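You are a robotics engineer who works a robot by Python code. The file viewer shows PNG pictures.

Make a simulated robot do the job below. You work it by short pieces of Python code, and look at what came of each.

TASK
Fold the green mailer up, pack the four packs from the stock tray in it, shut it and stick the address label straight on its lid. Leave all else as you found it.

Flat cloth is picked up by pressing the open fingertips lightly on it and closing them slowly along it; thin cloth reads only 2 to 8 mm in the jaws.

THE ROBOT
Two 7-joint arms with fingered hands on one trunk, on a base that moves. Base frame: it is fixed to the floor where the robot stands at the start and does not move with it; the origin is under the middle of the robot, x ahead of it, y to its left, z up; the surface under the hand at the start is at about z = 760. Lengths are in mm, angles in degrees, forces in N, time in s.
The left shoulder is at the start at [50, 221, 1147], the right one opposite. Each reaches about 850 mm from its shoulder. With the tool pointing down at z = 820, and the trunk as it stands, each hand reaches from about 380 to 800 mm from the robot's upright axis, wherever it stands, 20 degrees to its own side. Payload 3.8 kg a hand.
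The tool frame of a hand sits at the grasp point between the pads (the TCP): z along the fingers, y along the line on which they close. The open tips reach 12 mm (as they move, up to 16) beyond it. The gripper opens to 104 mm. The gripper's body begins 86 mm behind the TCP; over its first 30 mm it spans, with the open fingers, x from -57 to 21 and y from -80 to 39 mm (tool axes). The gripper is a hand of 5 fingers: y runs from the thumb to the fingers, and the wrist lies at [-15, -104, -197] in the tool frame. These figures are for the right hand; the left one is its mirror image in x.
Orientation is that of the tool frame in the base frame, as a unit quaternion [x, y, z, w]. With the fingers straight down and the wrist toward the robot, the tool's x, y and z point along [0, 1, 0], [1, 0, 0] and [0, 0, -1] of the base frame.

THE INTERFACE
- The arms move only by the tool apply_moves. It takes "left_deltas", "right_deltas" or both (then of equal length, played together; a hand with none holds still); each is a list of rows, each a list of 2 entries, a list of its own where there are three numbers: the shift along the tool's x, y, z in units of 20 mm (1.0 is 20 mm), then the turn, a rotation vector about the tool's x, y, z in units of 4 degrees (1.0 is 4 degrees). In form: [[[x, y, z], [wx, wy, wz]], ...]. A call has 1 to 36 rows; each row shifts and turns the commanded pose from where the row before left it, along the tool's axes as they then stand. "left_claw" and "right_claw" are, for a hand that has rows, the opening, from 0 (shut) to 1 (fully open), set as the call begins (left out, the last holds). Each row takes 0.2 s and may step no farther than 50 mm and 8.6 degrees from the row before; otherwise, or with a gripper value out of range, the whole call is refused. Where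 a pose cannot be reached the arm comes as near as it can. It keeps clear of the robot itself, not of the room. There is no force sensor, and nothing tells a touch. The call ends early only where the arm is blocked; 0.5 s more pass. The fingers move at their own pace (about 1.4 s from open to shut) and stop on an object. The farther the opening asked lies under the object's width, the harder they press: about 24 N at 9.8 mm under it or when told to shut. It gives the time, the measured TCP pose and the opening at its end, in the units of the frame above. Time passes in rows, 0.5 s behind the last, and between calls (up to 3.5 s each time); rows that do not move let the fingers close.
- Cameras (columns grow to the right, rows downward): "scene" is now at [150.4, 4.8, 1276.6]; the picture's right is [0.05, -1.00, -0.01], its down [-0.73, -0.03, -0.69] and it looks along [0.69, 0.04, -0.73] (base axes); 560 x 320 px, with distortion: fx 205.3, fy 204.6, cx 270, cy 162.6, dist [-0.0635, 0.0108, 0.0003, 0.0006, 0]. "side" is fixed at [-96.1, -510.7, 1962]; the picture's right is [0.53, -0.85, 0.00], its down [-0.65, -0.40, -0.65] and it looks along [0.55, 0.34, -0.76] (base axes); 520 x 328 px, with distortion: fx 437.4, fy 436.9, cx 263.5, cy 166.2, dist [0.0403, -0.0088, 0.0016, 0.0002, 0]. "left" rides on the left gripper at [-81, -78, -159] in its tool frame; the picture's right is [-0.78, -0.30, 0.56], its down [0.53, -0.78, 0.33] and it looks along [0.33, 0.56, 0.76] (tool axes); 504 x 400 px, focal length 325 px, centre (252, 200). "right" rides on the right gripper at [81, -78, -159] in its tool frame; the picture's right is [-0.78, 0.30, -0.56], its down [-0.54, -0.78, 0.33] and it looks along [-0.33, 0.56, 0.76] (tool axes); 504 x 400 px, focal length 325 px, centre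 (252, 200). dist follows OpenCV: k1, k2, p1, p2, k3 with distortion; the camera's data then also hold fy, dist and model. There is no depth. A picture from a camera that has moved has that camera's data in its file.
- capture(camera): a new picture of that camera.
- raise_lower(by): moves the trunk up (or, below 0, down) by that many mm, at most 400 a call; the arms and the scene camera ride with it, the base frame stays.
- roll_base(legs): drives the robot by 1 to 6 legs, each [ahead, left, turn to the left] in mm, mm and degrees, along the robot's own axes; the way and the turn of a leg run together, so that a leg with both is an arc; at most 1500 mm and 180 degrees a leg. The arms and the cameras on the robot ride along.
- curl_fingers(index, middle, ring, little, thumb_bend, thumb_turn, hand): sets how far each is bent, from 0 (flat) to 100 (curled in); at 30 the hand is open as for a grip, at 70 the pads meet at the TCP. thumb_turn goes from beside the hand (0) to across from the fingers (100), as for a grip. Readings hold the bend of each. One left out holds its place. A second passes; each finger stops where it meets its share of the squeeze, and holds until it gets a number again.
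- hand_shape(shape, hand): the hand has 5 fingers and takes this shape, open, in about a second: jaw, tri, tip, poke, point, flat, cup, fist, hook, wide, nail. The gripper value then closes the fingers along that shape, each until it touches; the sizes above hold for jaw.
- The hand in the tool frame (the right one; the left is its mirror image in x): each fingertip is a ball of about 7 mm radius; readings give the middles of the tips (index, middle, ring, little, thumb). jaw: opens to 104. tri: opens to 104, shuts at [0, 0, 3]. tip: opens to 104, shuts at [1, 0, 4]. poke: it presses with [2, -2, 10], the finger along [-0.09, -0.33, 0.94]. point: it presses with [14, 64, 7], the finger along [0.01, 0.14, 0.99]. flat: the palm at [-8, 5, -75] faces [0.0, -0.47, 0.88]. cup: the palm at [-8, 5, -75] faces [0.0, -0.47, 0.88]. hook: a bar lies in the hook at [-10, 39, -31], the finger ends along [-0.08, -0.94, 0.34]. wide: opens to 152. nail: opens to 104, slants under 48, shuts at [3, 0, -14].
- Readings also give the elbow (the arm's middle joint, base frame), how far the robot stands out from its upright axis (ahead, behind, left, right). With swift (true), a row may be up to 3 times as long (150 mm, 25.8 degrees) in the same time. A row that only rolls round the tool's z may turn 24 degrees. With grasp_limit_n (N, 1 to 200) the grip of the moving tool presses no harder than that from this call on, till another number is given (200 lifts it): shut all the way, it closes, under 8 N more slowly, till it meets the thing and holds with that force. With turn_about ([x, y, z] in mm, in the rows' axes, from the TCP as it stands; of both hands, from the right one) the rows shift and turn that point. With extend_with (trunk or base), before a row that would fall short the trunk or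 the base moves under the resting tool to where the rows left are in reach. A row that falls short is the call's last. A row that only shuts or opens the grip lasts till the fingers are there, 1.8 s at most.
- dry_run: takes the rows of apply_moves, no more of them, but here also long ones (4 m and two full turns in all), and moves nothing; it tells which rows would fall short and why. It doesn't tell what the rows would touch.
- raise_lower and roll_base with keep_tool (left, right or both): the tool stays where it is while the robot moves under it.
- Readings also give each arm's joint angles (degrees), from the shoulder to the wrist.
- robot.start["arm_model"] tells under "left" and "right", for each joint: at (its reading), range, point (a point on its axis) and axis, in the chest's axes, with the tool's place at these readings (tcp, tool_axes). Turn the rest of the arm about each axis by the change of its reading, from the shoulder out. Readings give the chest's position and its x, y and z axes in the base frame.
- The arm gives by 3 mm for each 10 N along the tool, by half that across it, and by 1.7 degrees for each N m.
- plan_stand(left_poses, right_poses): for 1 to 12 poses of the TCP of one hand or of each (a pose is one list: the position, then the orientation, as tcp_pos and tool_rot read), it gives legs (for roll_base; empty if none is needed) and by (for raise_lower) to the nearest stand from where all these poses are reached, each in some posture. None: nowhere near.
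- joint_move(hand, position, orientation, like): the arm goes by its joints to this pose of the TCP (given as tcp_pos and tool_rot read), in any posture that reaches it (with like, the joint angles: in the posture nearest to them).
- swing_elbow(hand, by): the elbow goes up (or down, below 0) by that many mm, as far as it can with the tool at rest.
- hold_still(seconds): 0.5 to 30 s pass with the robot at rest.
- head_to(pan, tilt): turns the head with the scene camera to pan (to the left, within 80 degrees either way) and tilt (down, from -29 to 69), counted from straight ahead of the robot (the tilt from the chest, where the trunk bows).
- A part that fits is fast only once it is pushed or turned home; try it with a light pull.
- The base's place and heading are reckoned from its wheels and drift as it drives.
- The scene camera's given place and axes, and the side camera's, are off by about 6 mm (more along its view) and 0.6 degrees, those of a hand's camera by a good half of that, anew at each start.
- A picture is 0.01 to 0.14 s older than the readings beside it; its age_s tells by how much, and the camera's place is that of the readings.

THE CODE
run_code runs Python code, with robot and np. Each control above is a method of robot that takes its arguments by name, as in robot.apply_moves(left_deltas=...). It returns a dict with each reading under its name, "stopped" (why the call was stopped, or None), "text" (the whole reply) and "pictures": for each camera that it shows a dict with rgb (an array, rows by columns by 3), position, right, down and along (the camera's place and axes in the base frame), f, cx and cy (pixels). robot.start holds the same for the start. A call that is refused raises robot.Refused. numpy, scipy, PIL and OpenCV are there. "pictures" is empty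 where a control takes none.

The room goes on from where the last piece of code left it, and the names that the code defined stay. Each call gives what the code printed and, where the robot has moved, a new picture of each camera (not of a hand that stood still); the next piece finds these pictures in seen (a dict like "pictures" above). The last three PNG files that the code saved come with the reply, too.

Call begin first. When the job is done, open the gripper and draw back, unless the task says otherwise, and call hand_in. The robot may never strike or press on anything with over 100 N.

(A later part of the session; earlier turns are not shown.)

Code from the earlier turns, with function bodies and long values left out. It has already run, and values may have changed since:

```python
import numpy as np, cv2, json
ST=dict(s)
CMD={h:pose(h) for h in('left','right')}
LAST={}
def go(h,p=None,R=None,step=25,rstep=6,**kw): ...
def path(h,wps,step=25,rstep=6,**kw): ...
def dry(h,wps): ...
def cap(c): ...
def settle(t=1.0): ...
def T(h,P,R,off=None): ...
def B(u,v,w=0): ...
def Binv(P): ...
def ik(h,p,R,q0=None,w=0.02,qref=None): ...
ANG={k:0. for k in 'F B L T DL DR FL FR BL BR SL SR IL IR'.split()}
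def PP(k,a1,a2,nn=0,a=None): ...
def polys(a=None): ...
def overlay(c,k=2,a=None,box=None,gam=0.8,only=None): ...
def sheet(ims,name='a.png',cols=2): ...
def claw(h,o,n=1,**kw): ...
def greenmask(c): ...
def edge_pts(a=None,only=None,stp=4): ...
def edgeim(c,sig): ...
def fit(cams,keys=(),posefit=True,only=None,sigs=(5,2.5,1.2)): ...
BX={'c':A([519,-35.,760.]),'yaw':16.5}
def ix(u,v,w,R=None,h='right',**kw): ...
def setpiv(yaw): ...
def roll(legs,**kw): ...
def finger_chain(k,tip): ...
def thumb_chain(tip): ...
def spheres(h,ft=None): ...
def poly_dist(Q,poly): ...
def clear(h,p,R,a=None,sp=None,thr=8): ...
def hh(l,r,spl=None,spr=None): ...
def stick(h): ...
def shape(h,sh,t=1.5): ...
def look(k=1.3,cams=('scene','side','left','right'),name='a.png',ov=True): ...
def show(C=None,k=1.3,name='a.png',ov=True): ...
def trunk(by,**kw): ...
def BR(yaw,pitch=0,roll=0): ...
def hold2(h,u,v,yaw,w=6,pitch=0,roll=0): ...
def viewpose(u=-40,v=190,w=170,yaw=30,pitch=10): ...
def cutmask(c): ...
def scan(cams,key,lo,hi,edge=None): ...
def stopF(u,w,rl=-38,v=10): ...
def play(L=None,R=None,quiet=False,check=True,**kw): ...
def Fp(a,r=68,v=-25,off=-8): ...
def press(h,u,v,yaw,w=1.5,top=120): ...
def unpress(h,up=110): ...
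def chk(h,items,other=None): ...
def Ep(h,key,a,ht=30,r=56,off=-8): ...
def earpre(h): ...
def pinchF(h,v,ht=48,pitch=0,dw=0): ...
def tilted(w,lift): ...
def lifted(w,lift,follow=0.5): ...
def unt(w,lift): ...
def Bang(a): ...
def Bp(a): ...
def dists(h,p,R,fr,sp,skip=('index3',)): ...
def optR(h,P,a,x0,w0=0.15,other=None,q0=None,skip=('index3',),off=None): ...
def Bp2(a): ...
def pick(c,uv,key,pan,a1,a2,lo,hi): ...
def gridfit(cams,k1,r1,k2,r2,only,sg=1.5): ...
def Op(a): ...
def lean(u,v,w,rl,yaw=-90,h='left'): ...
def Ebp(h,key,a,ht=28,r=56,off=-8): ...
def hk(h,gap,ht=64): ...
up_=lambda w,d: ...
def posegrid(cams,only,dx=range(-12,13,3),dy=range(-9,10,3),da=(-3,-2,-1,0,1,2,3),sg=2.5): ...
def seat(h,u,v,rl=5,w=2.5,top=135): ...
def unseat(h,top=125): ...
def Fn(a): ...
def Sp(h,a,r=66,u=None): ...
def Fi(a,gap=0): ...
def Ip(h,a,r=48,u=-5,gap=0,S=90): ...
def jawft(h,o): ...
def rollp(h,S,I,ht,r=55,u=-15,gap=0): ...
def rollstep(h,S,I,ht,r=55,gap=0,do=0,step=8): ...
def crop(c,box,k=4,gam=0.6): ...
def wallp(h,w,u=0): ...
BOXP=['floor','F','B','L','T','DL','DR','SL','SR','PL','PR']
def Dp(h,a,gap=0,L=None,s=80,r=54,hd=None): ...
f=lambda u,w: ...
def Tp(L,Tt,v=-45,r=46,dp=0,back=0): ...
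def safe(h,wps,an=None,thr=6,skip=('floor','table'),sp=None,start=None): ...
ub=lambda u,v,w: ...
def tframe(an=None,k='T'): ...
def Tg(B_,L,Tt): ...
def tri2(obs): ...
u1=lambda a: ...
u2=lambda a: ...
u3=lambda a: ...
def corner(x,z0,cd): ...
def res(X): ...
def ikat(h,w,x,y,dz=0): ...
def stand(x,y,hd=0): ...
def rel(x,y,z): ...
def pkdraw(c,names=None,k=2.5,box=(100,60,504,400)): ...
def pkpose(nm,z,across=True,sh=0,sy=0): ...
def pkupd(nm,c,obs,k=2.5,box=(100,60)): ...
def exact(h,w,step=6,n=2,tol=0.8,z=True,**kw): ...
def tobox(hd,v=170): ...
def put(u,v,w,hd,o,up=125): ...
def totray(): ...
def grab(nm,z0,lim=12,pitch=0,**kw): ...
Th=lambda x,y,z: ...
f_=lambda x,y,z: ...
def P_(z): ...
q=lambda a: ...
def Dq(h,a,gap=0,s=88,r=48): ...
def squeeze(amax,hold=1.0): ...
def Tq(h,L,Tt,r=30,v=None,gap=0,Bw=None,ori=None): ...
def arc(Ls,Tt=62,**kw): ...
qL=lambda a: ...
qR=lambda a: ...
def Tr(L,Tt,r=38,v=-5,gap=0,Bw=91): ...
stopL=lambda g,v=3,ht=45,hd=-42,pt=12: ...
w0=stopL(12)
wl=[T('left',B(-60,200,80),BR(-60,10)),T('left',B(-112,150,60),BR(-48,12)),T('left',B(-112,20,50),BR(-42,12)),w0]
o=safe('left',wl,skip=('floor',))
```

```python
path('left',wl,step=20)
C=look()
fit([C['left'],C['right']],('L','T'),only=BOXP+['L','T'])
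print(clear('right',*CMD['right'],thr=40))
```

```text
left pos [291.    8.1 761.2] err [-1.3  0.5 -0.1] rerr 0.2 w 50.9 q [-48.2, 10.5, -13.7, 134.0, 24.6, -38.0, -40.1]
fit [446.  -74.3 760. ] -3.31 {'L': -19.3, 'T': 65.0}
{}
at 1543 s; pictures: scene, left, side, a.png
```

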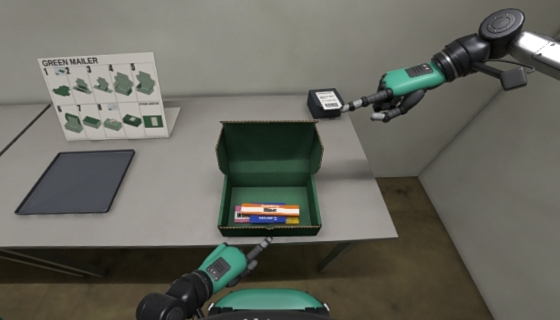

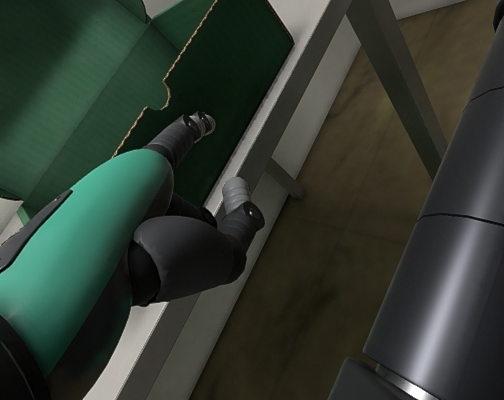

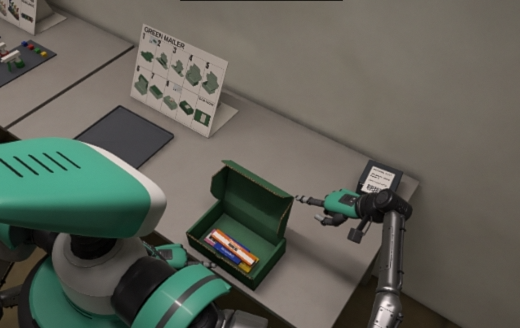

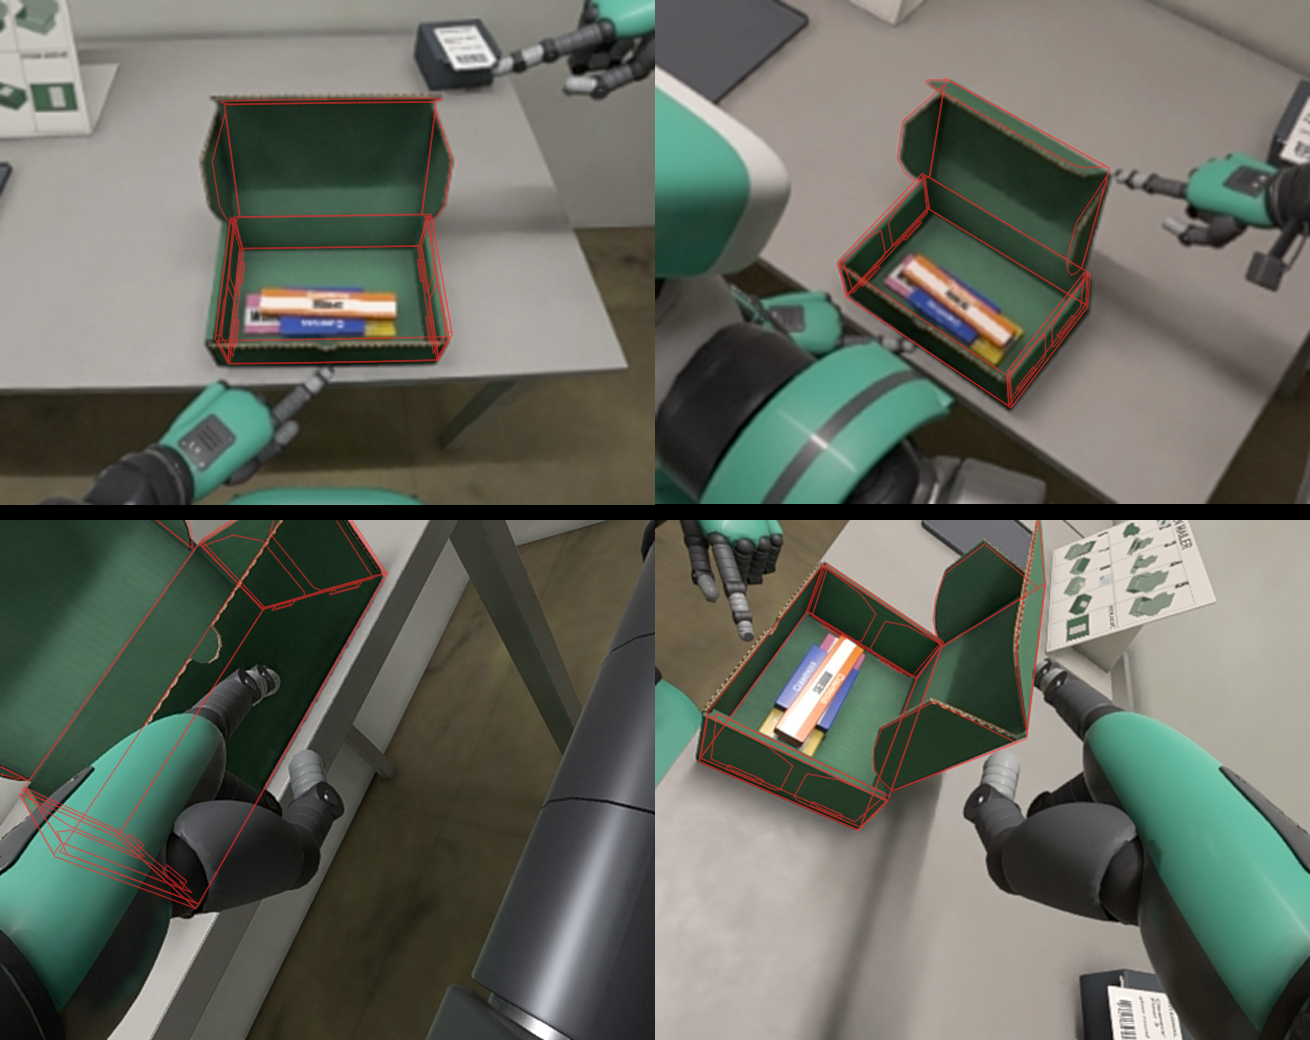

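```python
w1=stopL(-70)
print({k:v for k,v in clear('left',*w1,thr=25).items() if k=='table'})
c0=BX['c'].copy()
go('left',*w1,step=6)
BX['c']=c0+ub(70,0,0)
C={n:cap(n) for n in('scene','side','left','right')}; LAST['C']=C
fit([C['left'],C['right']],('L','T'),only=BOXP+['L','T'])
show(C)
```

```text
{'table': ('thumb2', 21.6)}
left pos [372.7   1.8 764.1] err [-0.6 -0.1  2. ] rerr 0.3 w 50.4 q [-29.6, 13.9, -15.2, 127.3, 23.9, -45.7, -29.1]
fit [520.2 -76.8 760. ] -4.75 {'L': -20.4, 'T': 64.0}
at 1546 s; pictures: scene, left, side, a.png
```

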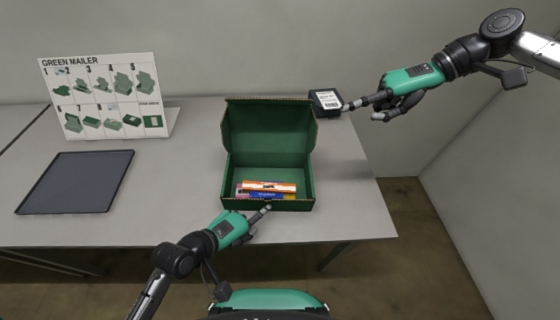

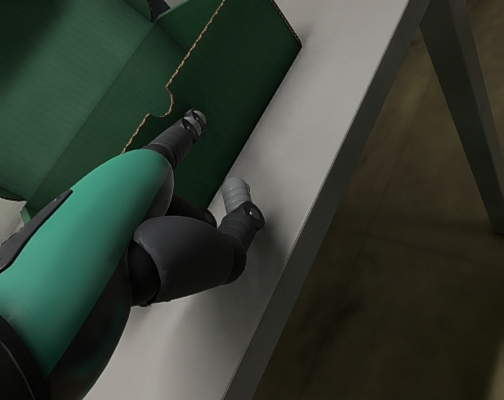

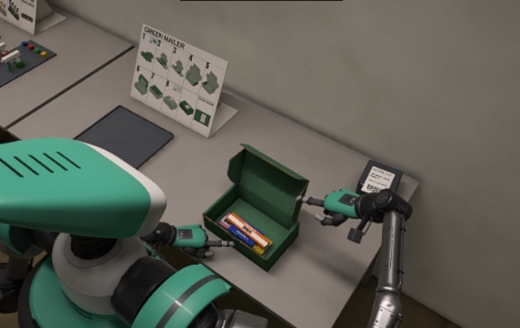

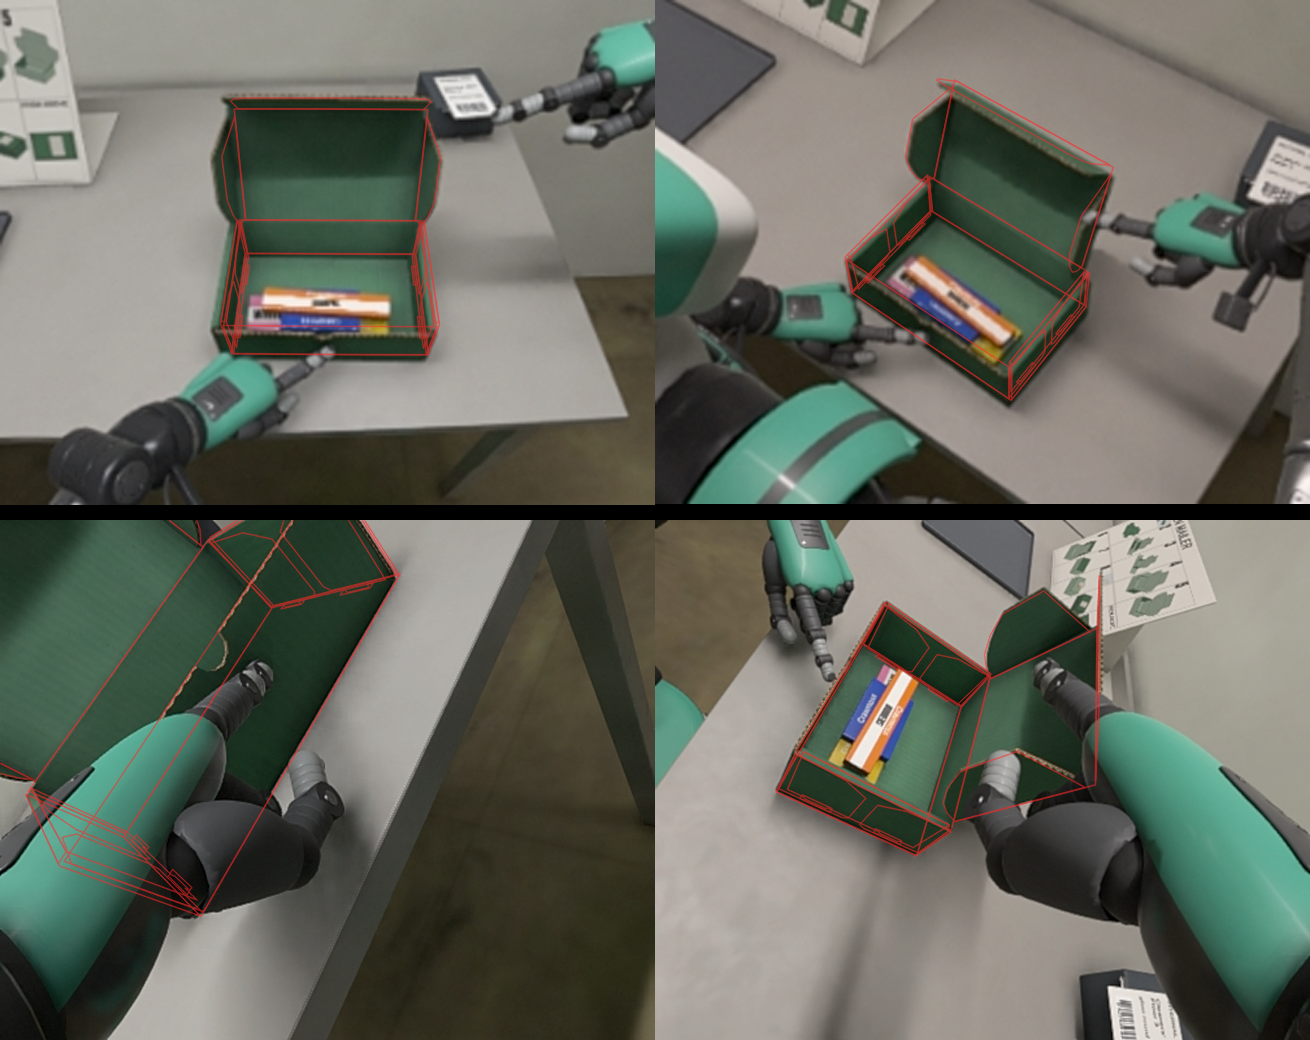

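```python
def Tr(L,Tt,r=40,v=-5,gap=0,Bw=91):
    an={'B':Bw,'L':L,'T':Tt}; al=Bw-90+L+Tt
    return T('right',PP('T',v,r,-8-gap,an),BR(np.interp(al,[45,90,130,168],[92,85,68,52]),np.interp(al,[45,90,130,168],[-10,-10,0,12]),np.interp(al,[45,90,130,168],[12,0,-12,-10]))),an
SCH=[(-20,64),(-5,78),(8,84),(20,82),(30,78),(42,75),(50,80),(54,95),(56,103),(63,102),(70,100)]
chk('right',[((L,t),)+Tr(L,t) for L,t in SCH])
for L,t in SCH:
    an={'B':91,'L':L,'T':t}
    print(L,t,'tip',Binv(PP('T',0,72,0,an)).round(0),'contact',Binv(PP('T',0,40,-8,an)).round(0),'dust',Binv(PP('DL',65,67.5,0,an)).round(0),Binv(PP('DL',37,52.5,0,an)).round(0),Binv(PP('DL',15.5,34,0,an)).round(0))
```

```text
(-20, 64) {'T': ('index3', 1.6)} (277, 'index2', 'index3')  [ 94  15 -89  37 119 -91 -66] 
(-5, 78) {'T': ('index3', 2.4)} (235, 'index1', 'index3')  [ 94  37 -89  80 112 -74 -47] 
(8, 84) {'T': ('index3', 2.7)} (199, 'index1', 'index3')  [ 94  48 -91 100 104 -65 -35] 
(20, 82) {'T': ('index3', 2.8)} (169, 'index1', 'index3')  [ 92  56 -93 113  96 -57 -25] 
(30, 78) {'T': ('index3', 2.8)} (143, 'index1', 'index3')  [ 90  60 -95 122  87 -52 -18] 
(42, 75) {'T': ('index3', 2.7)} (110, 'index1', 'index3')  [ 86  65 -97 130  72 -46  -6] 
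(50, 80) {'T': ('index3', 2.5)} (84, 'index1', 'index3')  [ 78  67 -98 135  51 -42   9] 
(54, 95) {'T': ('index3', 1.9)} (69, 'index1', 'index3')  [ 67  68 -97 136  30 -37  25] 
(56, 103) {'T': ('index3', 1.5)} (64, 'index1', 'index3')  [ 60  68 -95 135  19 -36  35] 
(63, 102) {'T': ('index3', 1.2)} (47, 'index2', 'index3')  [ 53  67 -93 134   7 -35  43] 
(70, 100) {'F': ('index3', 6.7), 'T': ('index3', 0.9)} (30, 'index2', 'index3') {'F': ('index3', 6.6)} [ 49  66 -93 132   0 -34  47] 
-20 64 tip [ 78.   0. 275.] contact [106.   0. 258.] dust [ 37. 120. 163.] [ 42. 119. 131.] [ 52. 118. 105.]
-5 78 tip [ 21.  -0. 252.] contact [ 54.  -0. 251.] dust [ 17. 120. 149.] [ 30. 119. 120.] [ 46. 118.  97.]
8 84 tip [-17.   0. 227.] contact [ 15.   0. 236.] dust [  3. 120. 133.] [ 22. 119. 108.] [ 43. 118.  89.]
20 82 tip [-46.   0. 206.] contact [-16.   0. 221.] dust [ -7. 120. 116.] [ 17. 119.  95.] [ 42. 118.  82.]
30 78 tip [-68.   0. 187.] contact [-40.   0. 205.] dust [-12. 120. 100.] [ 15. 119.  84.] [ 42. 118.  75.]
42 75 tip [-89.   0. 157.] contact [-64.   0. 179.] dust [-14. 120.  81.] [ 16. 119.  71.] [ 44. 118.  68.]
50 80 tip [-94.  -0. 128.] contact [-75.   0. 155.] dust [-14. 120.  68.] [ 17. 119.  62.] [ 46. 118.  63.]
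54 95 tip [-82.  -0. 105.] contact [-73.   0. 136.] dust [-13. 120.  61.] [ 19. 119.  58.] [ 47. 118.  60.]
56 103 tip [-74.  -0.  95.] contact [-70.   0. 128.] dust [-12. 120.  58.] [ 20. 119.  56.] [ 48. 118.  59.]
63 102 tip [-76.  -0.  76.] contact [-76.   0. 109.] dust [ -9. 120.  47.] [ 23. 119.  48.] [ 50. 118.  56.]
70 100 tip [-77.   0.  58.] contact [-80.  -0.  91.] dust [ -4. 120.  37.] [ 27. 119.  42.] [ 53. 118.  52.]
at 1546 s; pictures: none, as the robot has not moved
```

```python
def Tr(L,Tt,r=40,v=-5,gap=0,Bw=91):
    an={'B':Bw,'L':L,'T':Tt}; al=Bw-90+L+Tt
    return T('right',PP('T',v,r,-8-gap,an),BR(np.interp(al,[45,90,130,168],[76,76,68,52]),np.interp(al,[45,90,130,168],[-8,-5,0,12]),np.interp(al,[45,90,130,168],[20,3,-12,-10]))),an
chk('right',[((L,t),)+Tr(L,t) for L,t in SCH[:7]])
wr=[T('right',B(60,-140,310),Tr(-20,64)[0][1]),T('right',B(125,-20,305),Tr(-20,64)[0][1]),Tr(-20,64,gap=12)[0]]
safe('right',wr)
d=dry('right',wr+[Tr(L,t)[0] for L,t in SCH])
```

```text
(-20, 64) {'T': ('thumb2', -6.5)} (278, 'index2', 'index3')  [ 92  27 -88  54 122 -83 -45] 
(-5, 78) {'T': ('thumb3', 2.5)} (236, 'index1', 'index3')  [ 92  44 -89  88 113 -68 -34] 
(8, 84) {'T': ('index3', 2.9)} (200, 'index1', 'index3')  [ 92  53 -91 105 103 -58 -27] 
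(20, 82) {'T': ('index3', 2.9)} (169, 'index1', 'index3')  [ 90  59 -93 117  94 -52 -19] 
(30, 78) {'T': ('index3', 2.8)} (144, 'index1', 'index3')  [ 89  62 -95 124  85 -48 -12] 
(42, 75) {'T': ('index3', 2.7)} (110, 'index1', 'index3')  [ 85  66 -98 131  70 -44  -3] 
(50, 80) {'T': ('index3', 2.5)} (84, 'index1', 'index3') {'F': ('index3', 6.6)} [ 78  67 -99 135  51 -42   9] 
right path clearance {'T': ('thumb2', 4.5, 0.97)} hands 290
every row is in reach
right fingertips at the last pose, as now bent (base frame): [[441.0, -72.0, 855.0], [382.0, -167.0, 867.0], [389.0, -179.0, 873.0], [397.0, -188.0, 879.0], [394.0, -119.0, 839.0]]
at 1547 s; pictures: scene, side
```

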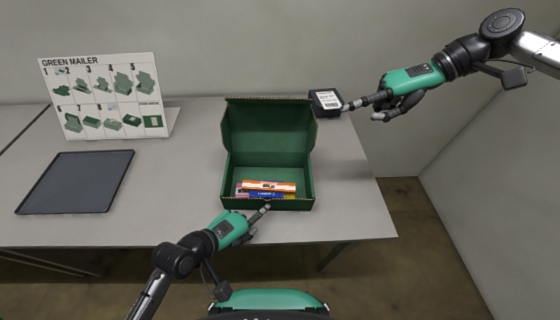

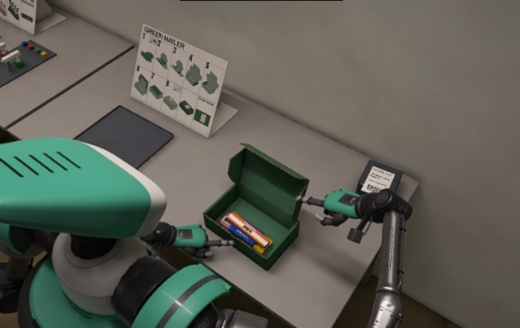

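```python
an={'B':91,'L':-20,'T':64}
sp=spheres('right'); keep=[i for i,n in enumerate(sp[2]) if n not in('index3',)]
sp2=(sp[0][keep],sp[1][keep],[sp[2][i] for i in keep])
for hd in(78,85):
  for pt in(-8,-18):
    for rl in(15,28):
        w=T('right',PP('T',-5,47,-8,an),BR(hd,pt,rl)); q_,e=ik('right',*w)
        print(hd,pt,rl,clear('right',*w,an,sp2,30),q_.round().astype(int),round(e,1))
```

```text
78 -8 15 {'T': ('thumb2', -5.5)} [ 93  29 -89  61 120 -80 -45] 0.0
78 -8 28 {'T': ('thumb2', -3.0)} [ 91  19 -87  39 126 -94 -49] 0.0
78 -18 15 {'T': ('thumb3', 5.6)} [ 97  21 -92  52 116 -89 -44] 0.0
78 -18 28 {'T': ('thumb3', 8.8)} [  95    2  -95   13  124 -105  -58] 2.1
85 -8 15 {'T': ('thumb3', 1.0)} [ 93  23 -88  50 121 -87 -55] 0.0
85 -8 28 {'T': ('thumb3', 3.4)} [  92    4  -90   12  125 -104  -65] 3.2
85 -18 15 {'T': ('thumb3', 10.8)} [ 97  15 -92  41 116 -94 -55] 0.0
85 -18 28 {'T': ('thumb3', 14.2)} [  95    0  -93   11  121 -106  -65] 15.2
at 1547 s; pictures: none, as the robot has not moved
```

```python
def Tr(L,Tt,r=None,v=-5,gap=0,Bw=91):
    an={'B':Bw,'L':L,'T':Tt}; al=Bw-90+L+Tt
    r=r or np.interp(al,[45,168],[47,39])
    return T('right',PP('T',v,r,-8-gap,an),BR(np.interp(al,[45,90,130,168],[80,78,68,52]),np.interp(al,[45,90,130,168],[-18,-10,0,12]),np.interp(al,[45,90,130,168],[12,2,-12,-10]))),an
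chk('right',[((L,t),)+Tr(L,t) for L,t in SCH[:4]])
R0=Tr(-20,64)[0][1]
wr=[T('right',B(60,-140,315),R0),T('right',B(118,-20,305),R0),Tr(-20,64,gap=10)[0]]
o=safe('right',wr)
if not o:
    path('right',wr,step=15)
    C=look(); fit([C['left'],C['right']],('L','T'),only=BOXP+['L','T'],sigs=(2.5,1.2))
```

```text
(-20, 64) {'T': ('index3', 1.7)} (277, 'index2', 'index3')  [ 98  22 -92  55 115 -87 -46] 
(-5, 78) {'T': ('index3', 2.4)} (233, 'index1', 'index3')  [ 97  40 -92  87 109 -73 -33] 
(8, 84) {'T': ('index3', 2.7)} (197, 'index1', 'index3')  [ 95  50 -93 104 102 -63 -26] 
(20, 82) {'T': ('index3', 2.7)} (167, 'index1', 'index3') {'F': ('index3', 6.6)} [ 93  57 -95 116  93 -55 -18] 
right path clearance {} hands 287
right pos [ 615.8 -189.6 1035. ] err [1.2 0.4 1.2] rerr 0.4 w 52.9 q [95.9, 19.7, -85.3, 49.5, 109.9, -91.1, -46.5]
fit [524.4 -76.2 760. ] -5.12 {'L': -19.9, 'T': 63.6}
at 1550 s; pictures: scene, right, left, side, a.png
```

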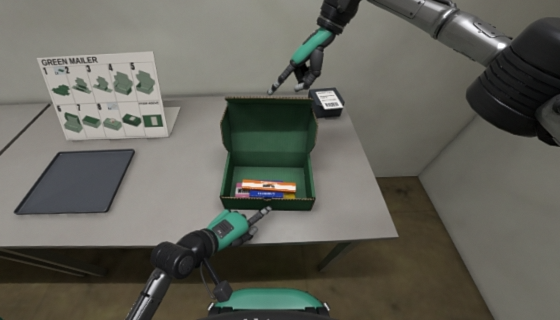

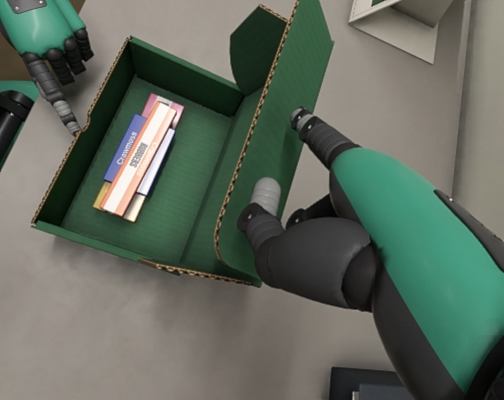

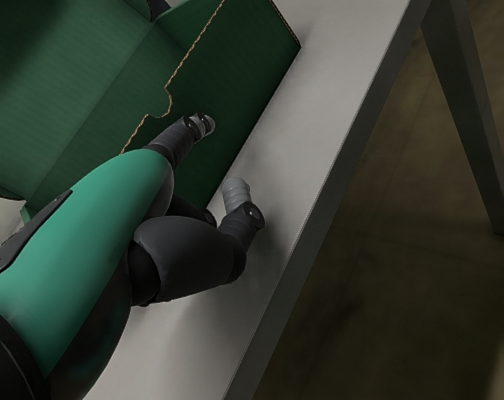

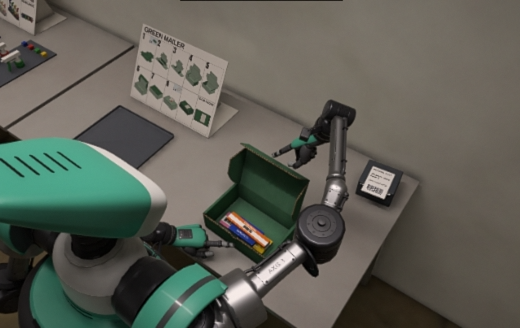

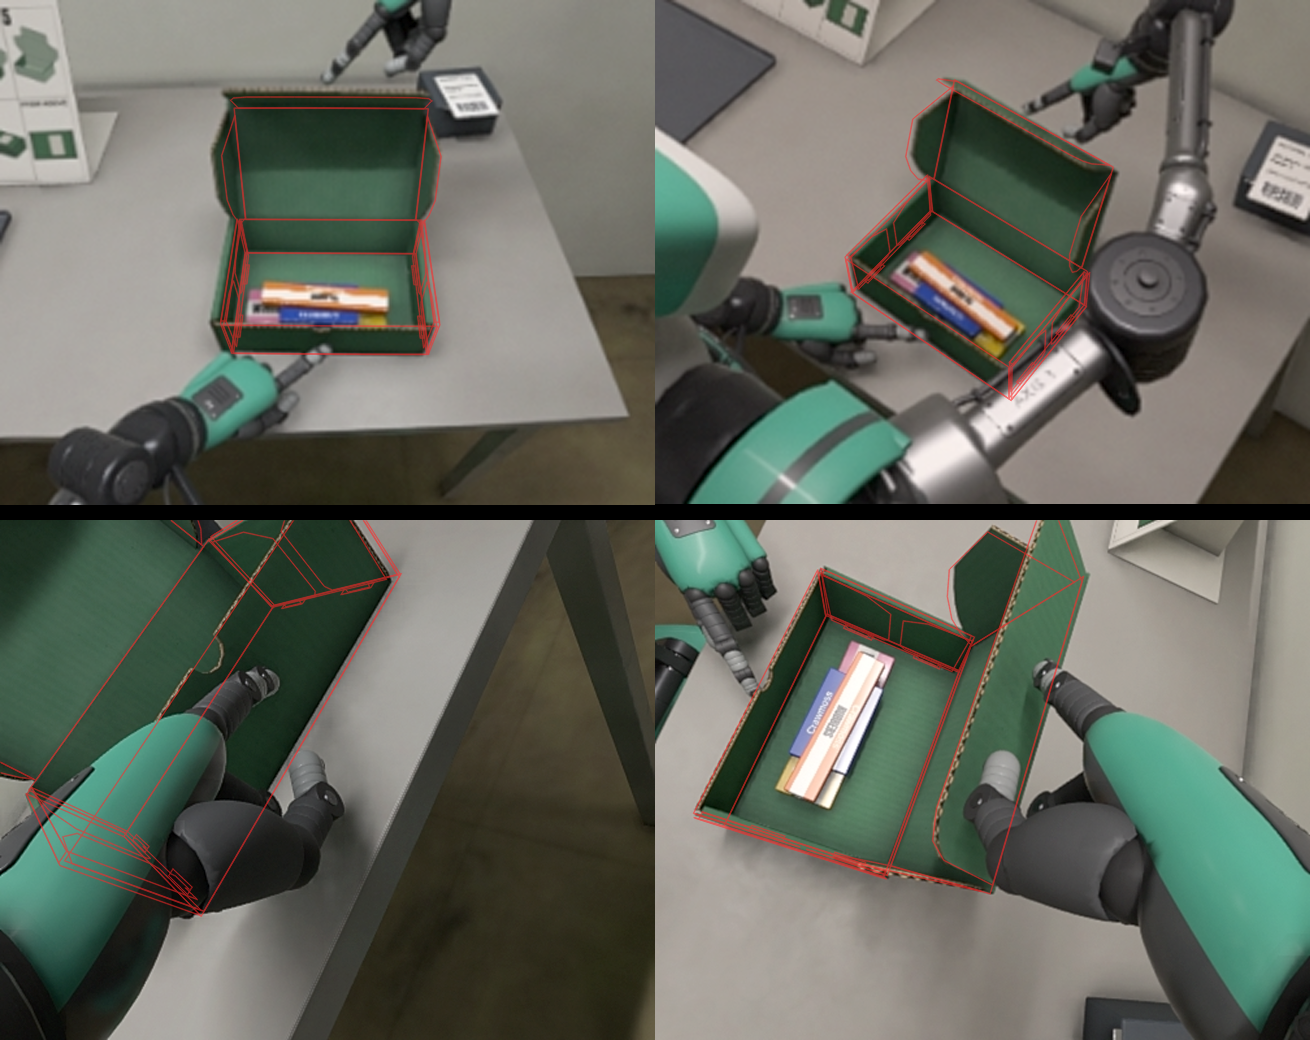

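```python
wr=[Tr(L,t)[0] for L,t in[(-20,64),(-12,72),(-5,78),(2,82),(10,83)]]
path('right',wr,step=6)
ANG.update(L=10,T=83)
C={n:cap(n) for n in('scene','side','left','right')}; LAST['C']=C
gridfit([C['right'],C['side'],C['scene']],'L',np.arange(-5,25,2.),'T',np.arange(64,100,3.),['L','T','DL','DR'])
fit([C['left'],C['right']],('L','T'),only=BOXP+['L','T','DL'],sigs=(2.5,1.2)); show(C); print(ST['right_fingertips'][0])
```

```text
right pos [ 508.9 -177.9  987.2] err [-0.6  1.5  2.1] rerr 0.6 w 54.6 q [89.5, 50.8, -86.9, 105.2, 98.9, -64.1, -24.6]
[(np.float32(2.205), np.float64(9.0), np.float64(76.0)), (np.float32(2.201), np.float64(9.0), np.float64(79.0)), (np.float32(2.184), np.float64(9.0), np.float64(82.0))]
fit [524.7 -76.5 760. ] -5.44 {'L': 8.8, 'T': 77.0}
[17.7, 100.7, -31.4]
at 1556 s; pictures: scene, right, side, a.png
```

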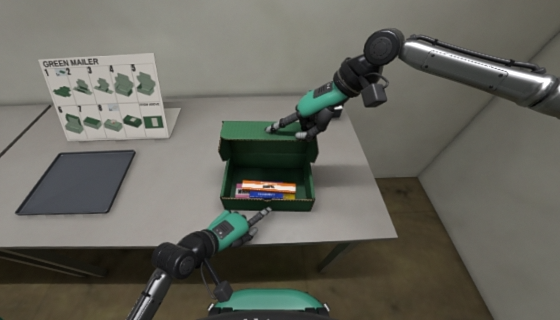

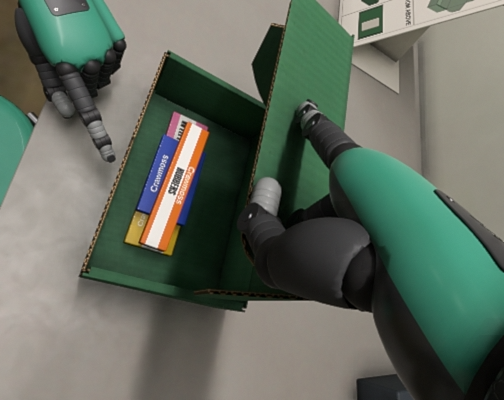

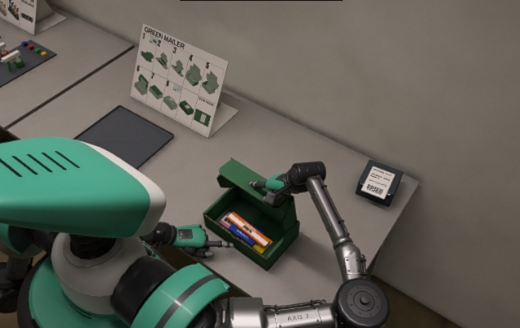

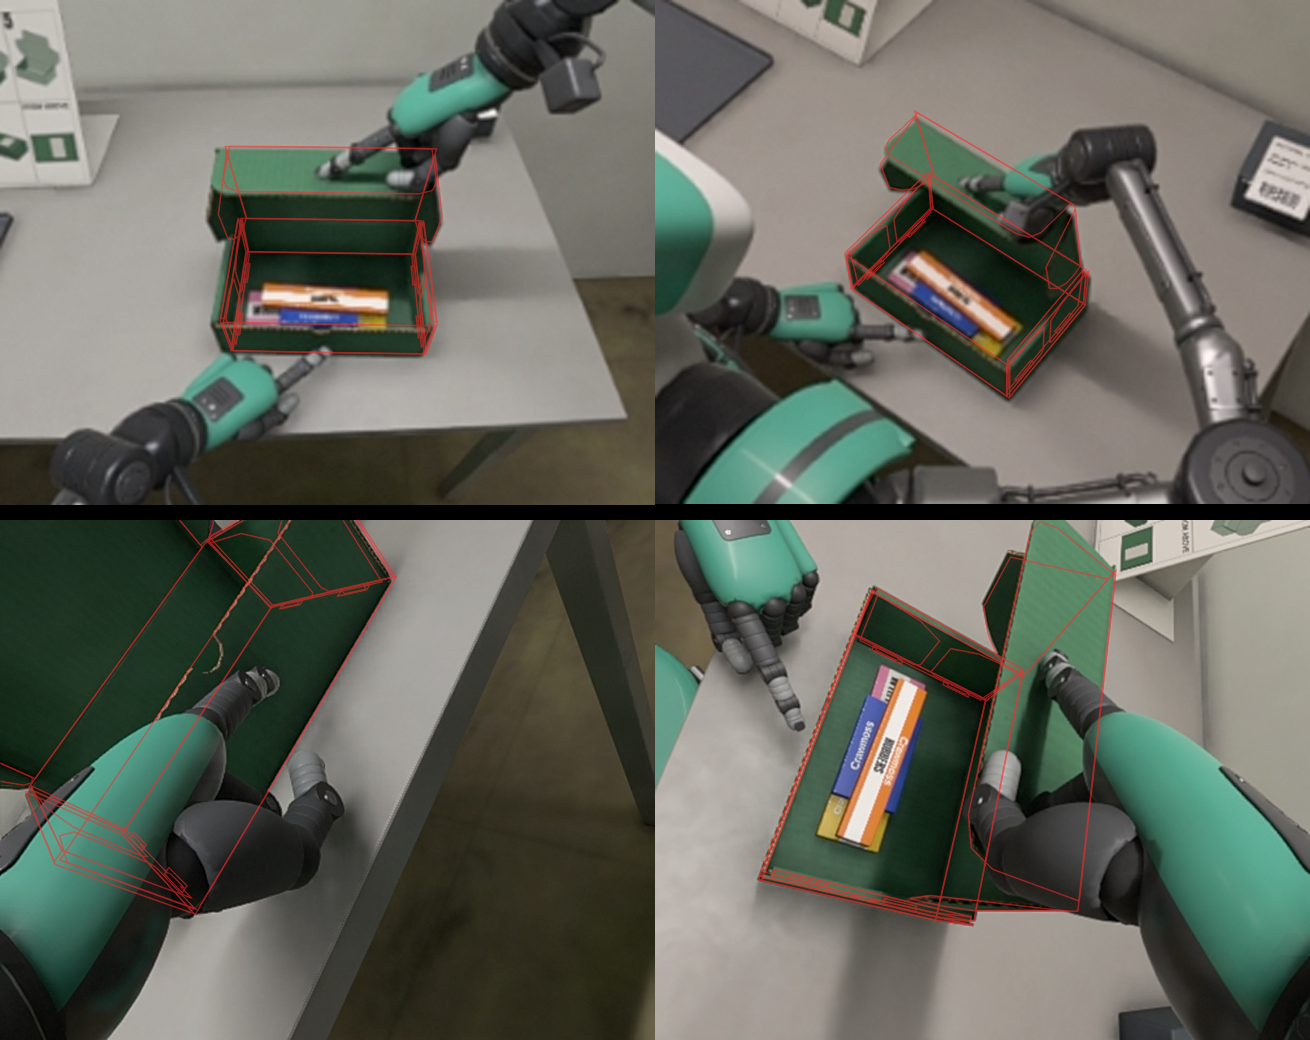

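```python
wr=[Tr(L,t)[0] for L,t in[(17,82),(24,81)]]
path('right',wr,step=6)
ANG.update(L=23,T=75)
C={n:cap(n) for n in('scene','side','left','right')}; LAST['C']=C
fit([C['left'],C['right']],('L','T'),only=BOXP+['L','T','DL'],sigs=(2.5,1.2)); print(ST['right_fingertips'][0])
sheet([crop(C['scene'],(205,130,335,225),7),crop(C['right'],(60,0,380,340),2),crop(C['side'],(190,170,310,280),6),crop(C['left'],(0,0,320,300),2)])
```

```text
right pos [ 471.2 -175.4  962.2] err [ 0.5 -0.4  2.1] rerr 0.5 w 55.1 q [86.2, 58.5, -88.8, 118.9, 88.1, -55.9, -15.1]
fit [525.2 -79.4 760. ] -4.54 {'L': 21.4, 'T': 84.3}
[20.2, 101.1, -31.3]
at 1558 s; pictures: scene, right, side, a.png
```

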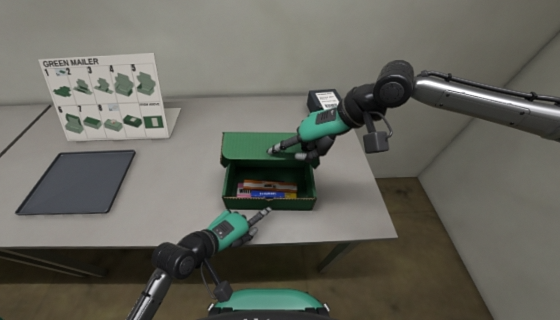

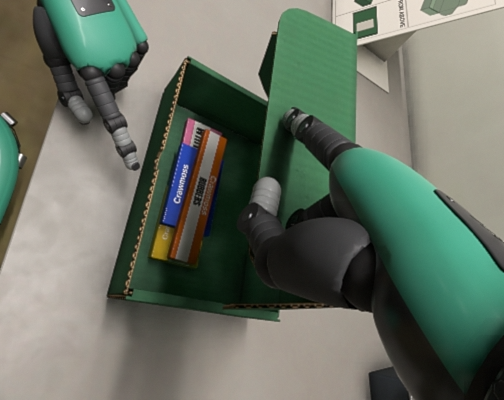

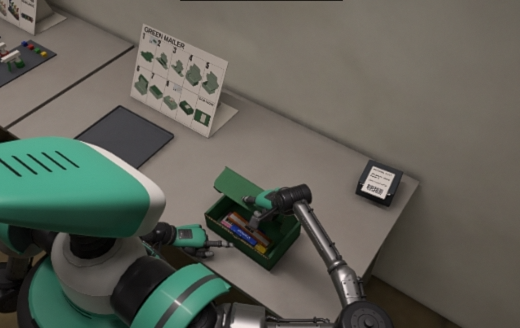

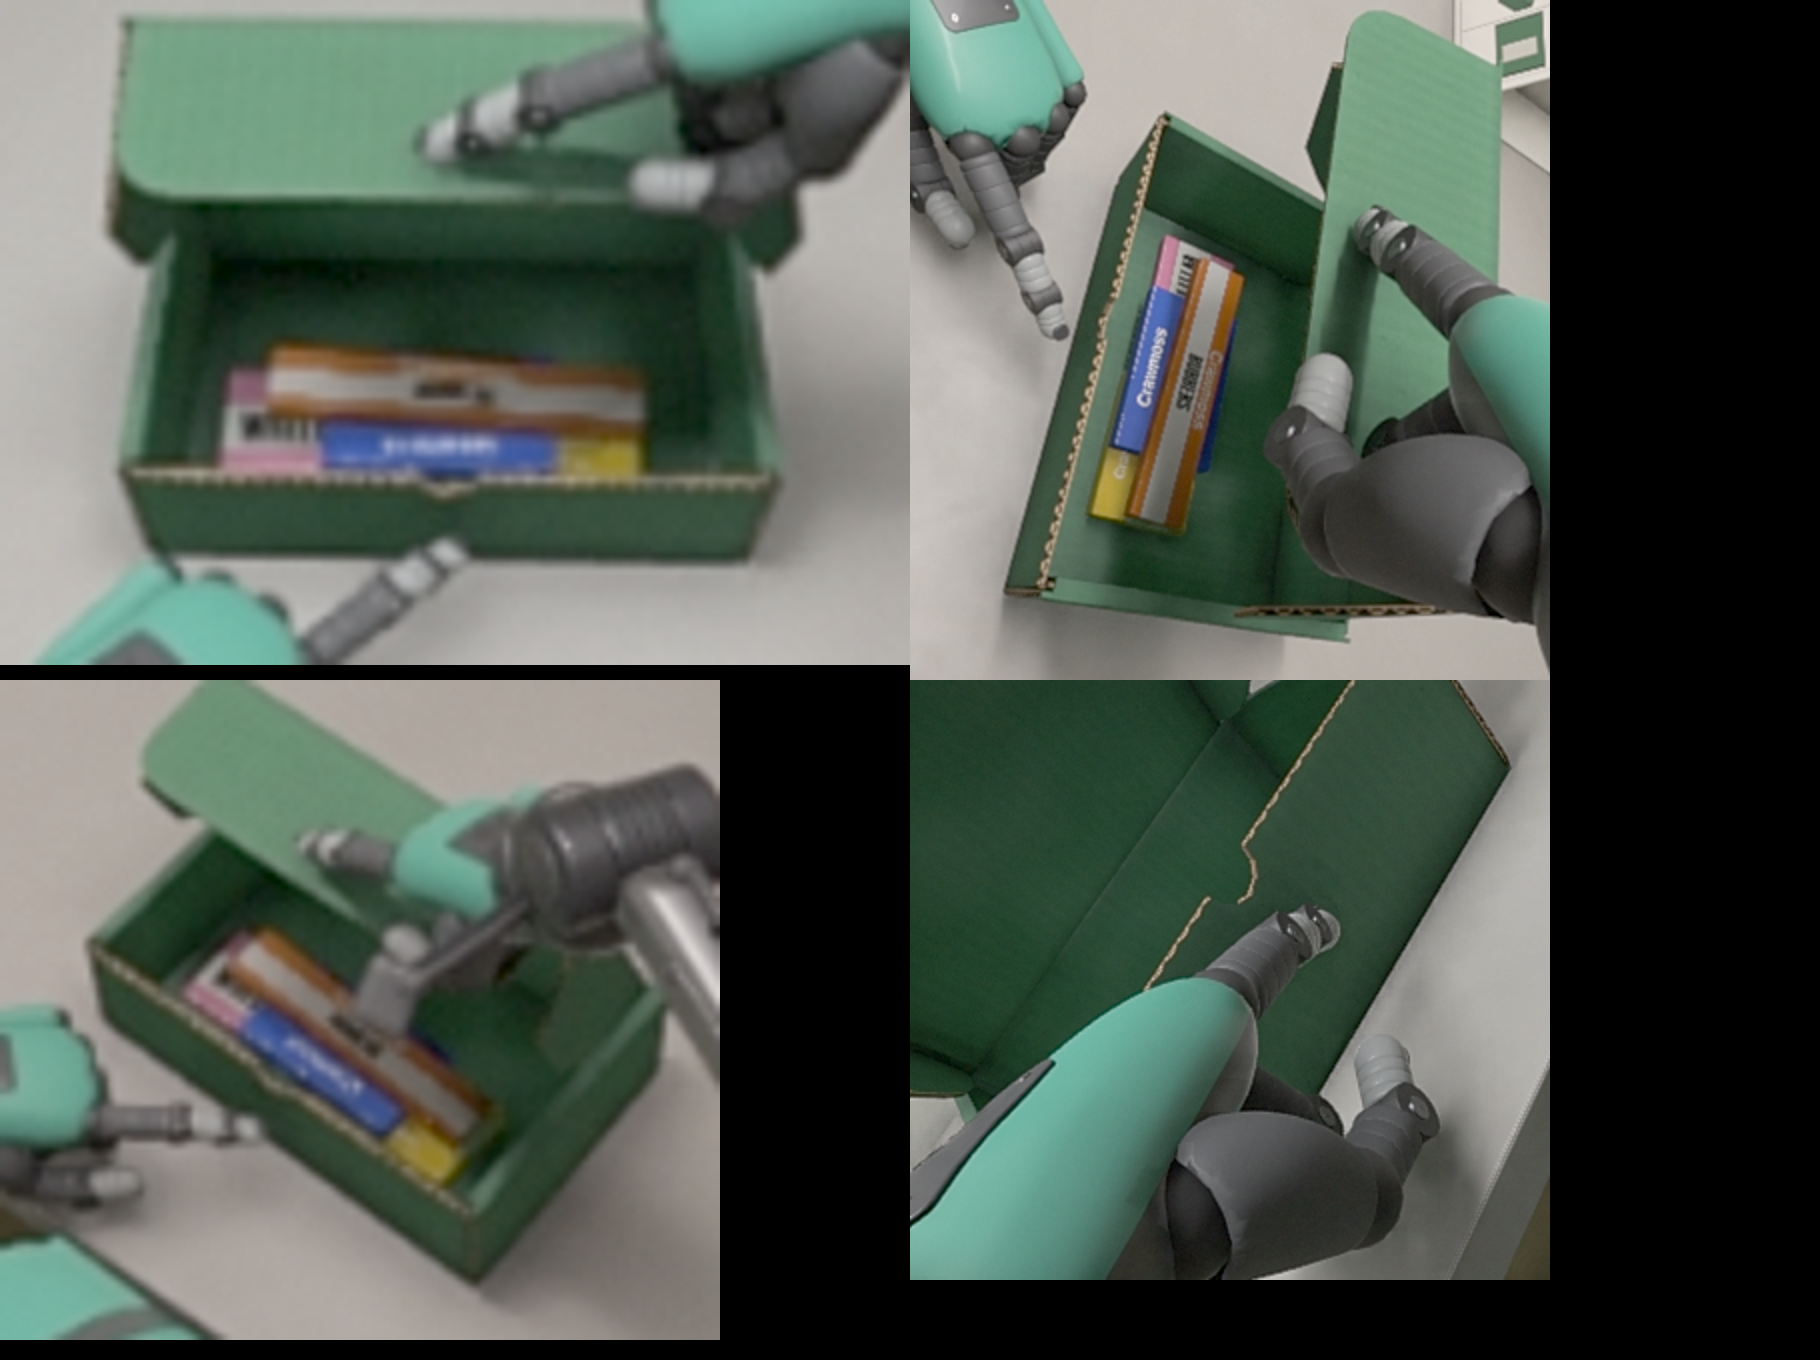

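```python
for i in range(4):
    r=settle(0.5); print(r['text'].split('\n')[0][:40],ST['right_fingertips'][0],ST['left_fingertips'][0])
wl=[stopL(22),T('left',B(-105,170,70),BR(-48,12)),T('left',B(-10,215,110),BR(-75,5))]
o=safe('left',wl,skip=('floor',))
if not o:
    path('left',wl,step=20); print(ST['right_fingertips'][0])
    C={n:cap(n) for n in('scene','side','left','right')}; LAST['C']=C
    fit([C['left'],C['right']],('L','T'),only=BOXP+['L','T','DL'],sigs=(2.5,1.2)); show(C)
```

```text
clock: 1559.5 [7.4, 96.5, -24.3] [-10.9, 96.7, -24.8]
clock: 1560.0 [16.6, 100.7, -30.9] [-10.9, 96.7, -24.8]
clock: 1560.6 [10.9, 102.7, -33.9] [-10.9, 96.7, -24.8]
clock: 1561.2 [12.4, 91.3, -19.2] [-10.9, 96.7, -24.8]
left path clearance {} hands 154
left pos [527.4 229.9 838.2] err [-0.  -0.4  1.5] rerr 0.3 w 51.1 q [15.2, 52.4, -12.4, 90.3, 93.0, -75.9, -72.1]
[8.4, 98.0, -26.4]
fit [532.8 -86.6 760. ] -5.0 {'L': 14.9, 'T': 89.9}
at 1566 s; pictures: scene, right, left, side, a.png
```

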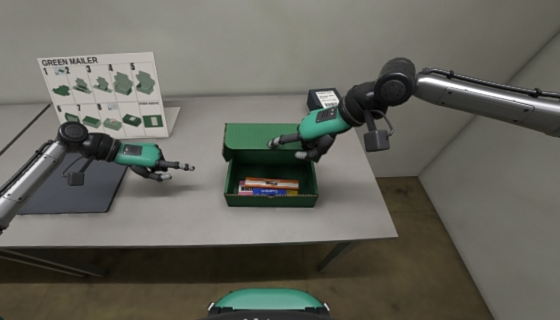

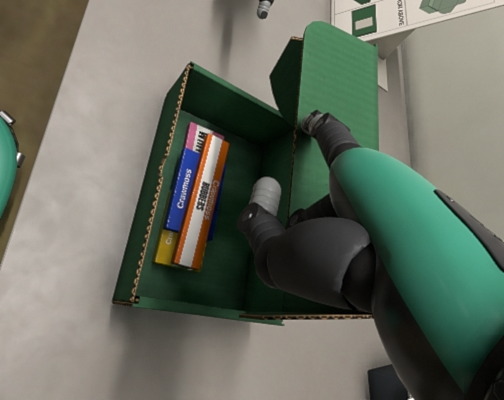

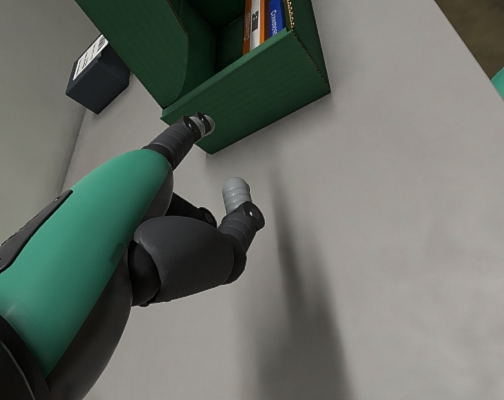

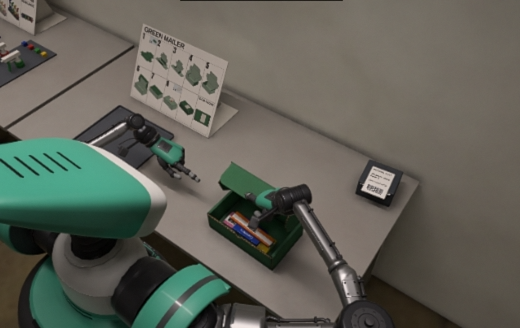

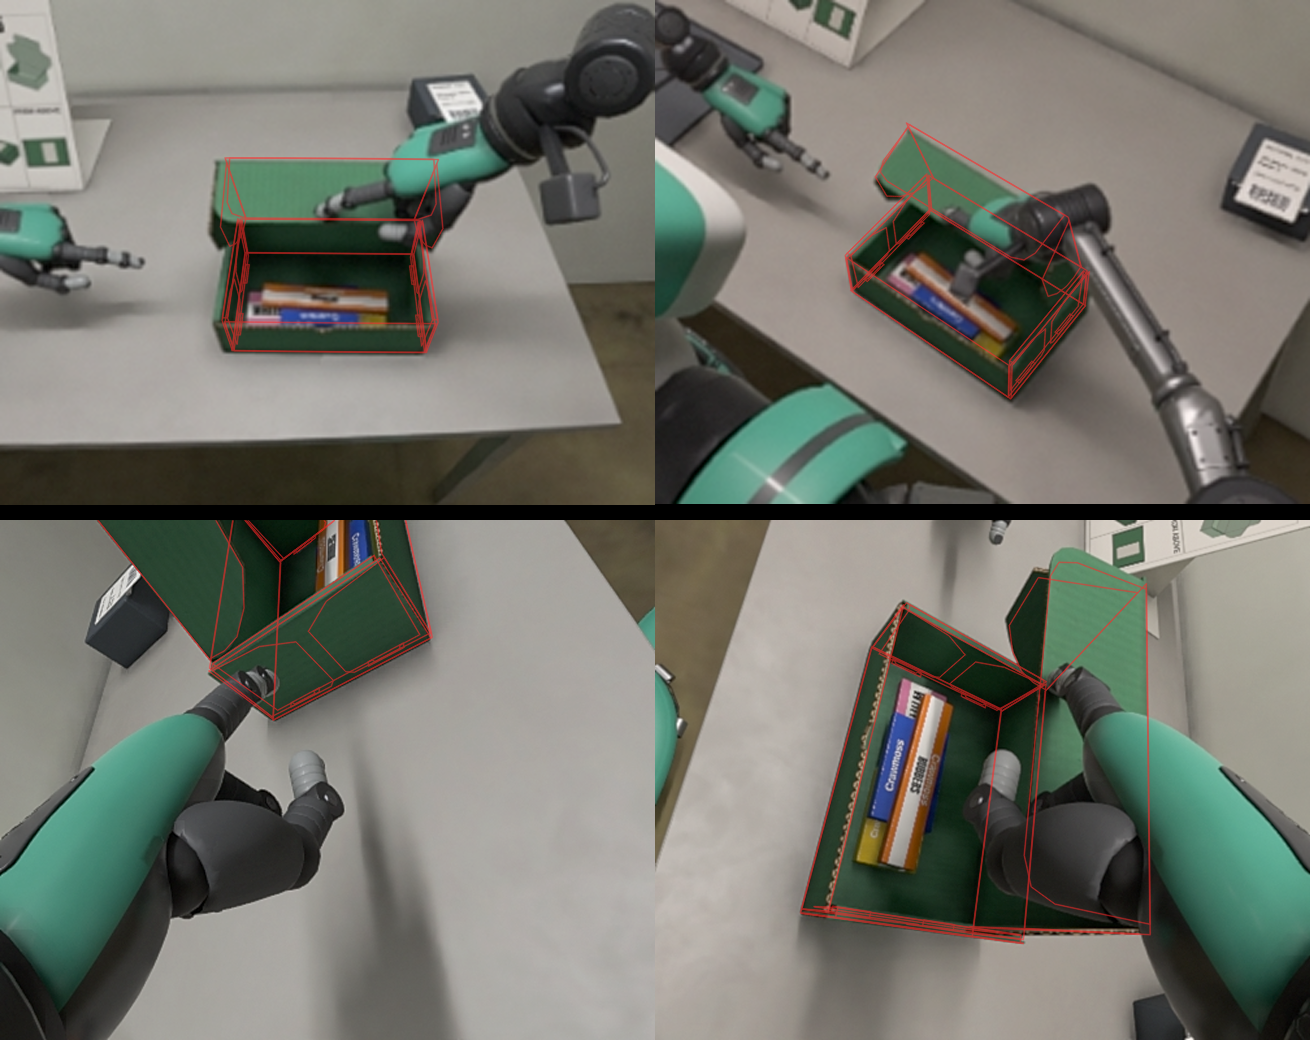

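```python
wr=[Tr(8,76,r=58)[0],Tr(-4,66,r=56)[0],Tr(-6,62,r=56,gap=22)[0]]
path('right',wr,step=12)
ANG.update(L=-4,T=66)
C={n:cap(n) for n in('scene','side','left','right')}; LAST['C']=C
gridfit([C['right'],C['left'],C['side'],C['scene']],'L',np.arange(-15,15,2.),'T',np.arange(58,85,3.),['L','T','DL','DR'])
fit([C['left'],C['right']],('L','T'),only=BOXP+['L','T','DL'],sigs=(2.5,1.2)); show(C); print(ST['right_fingertips'][0])
```

```text
right pos [ 579.5 -197.3 1049.6] err [ 1.  -1.3  1.4] rerr 0.2 w 50.4 q [97.2, 32.5, -85.4, 71.5, 110.7, -85.5, -37.7]
[(np.float32(2.388), np.float64(7.0), np.float64(61.0)), (np.float32(2.386), np.float64(7.0), np.float64(64.0)), (np.float32(2.35), np.float64(7.0), np.float64(67.0))]
fit [534.3 -87.5 760. ] -4.96 {'L': 6.6, 'T': 69.0}
[12.3, 95.6, -25.2]
at 1569 s; pictures: scene, right, side, a.png
```

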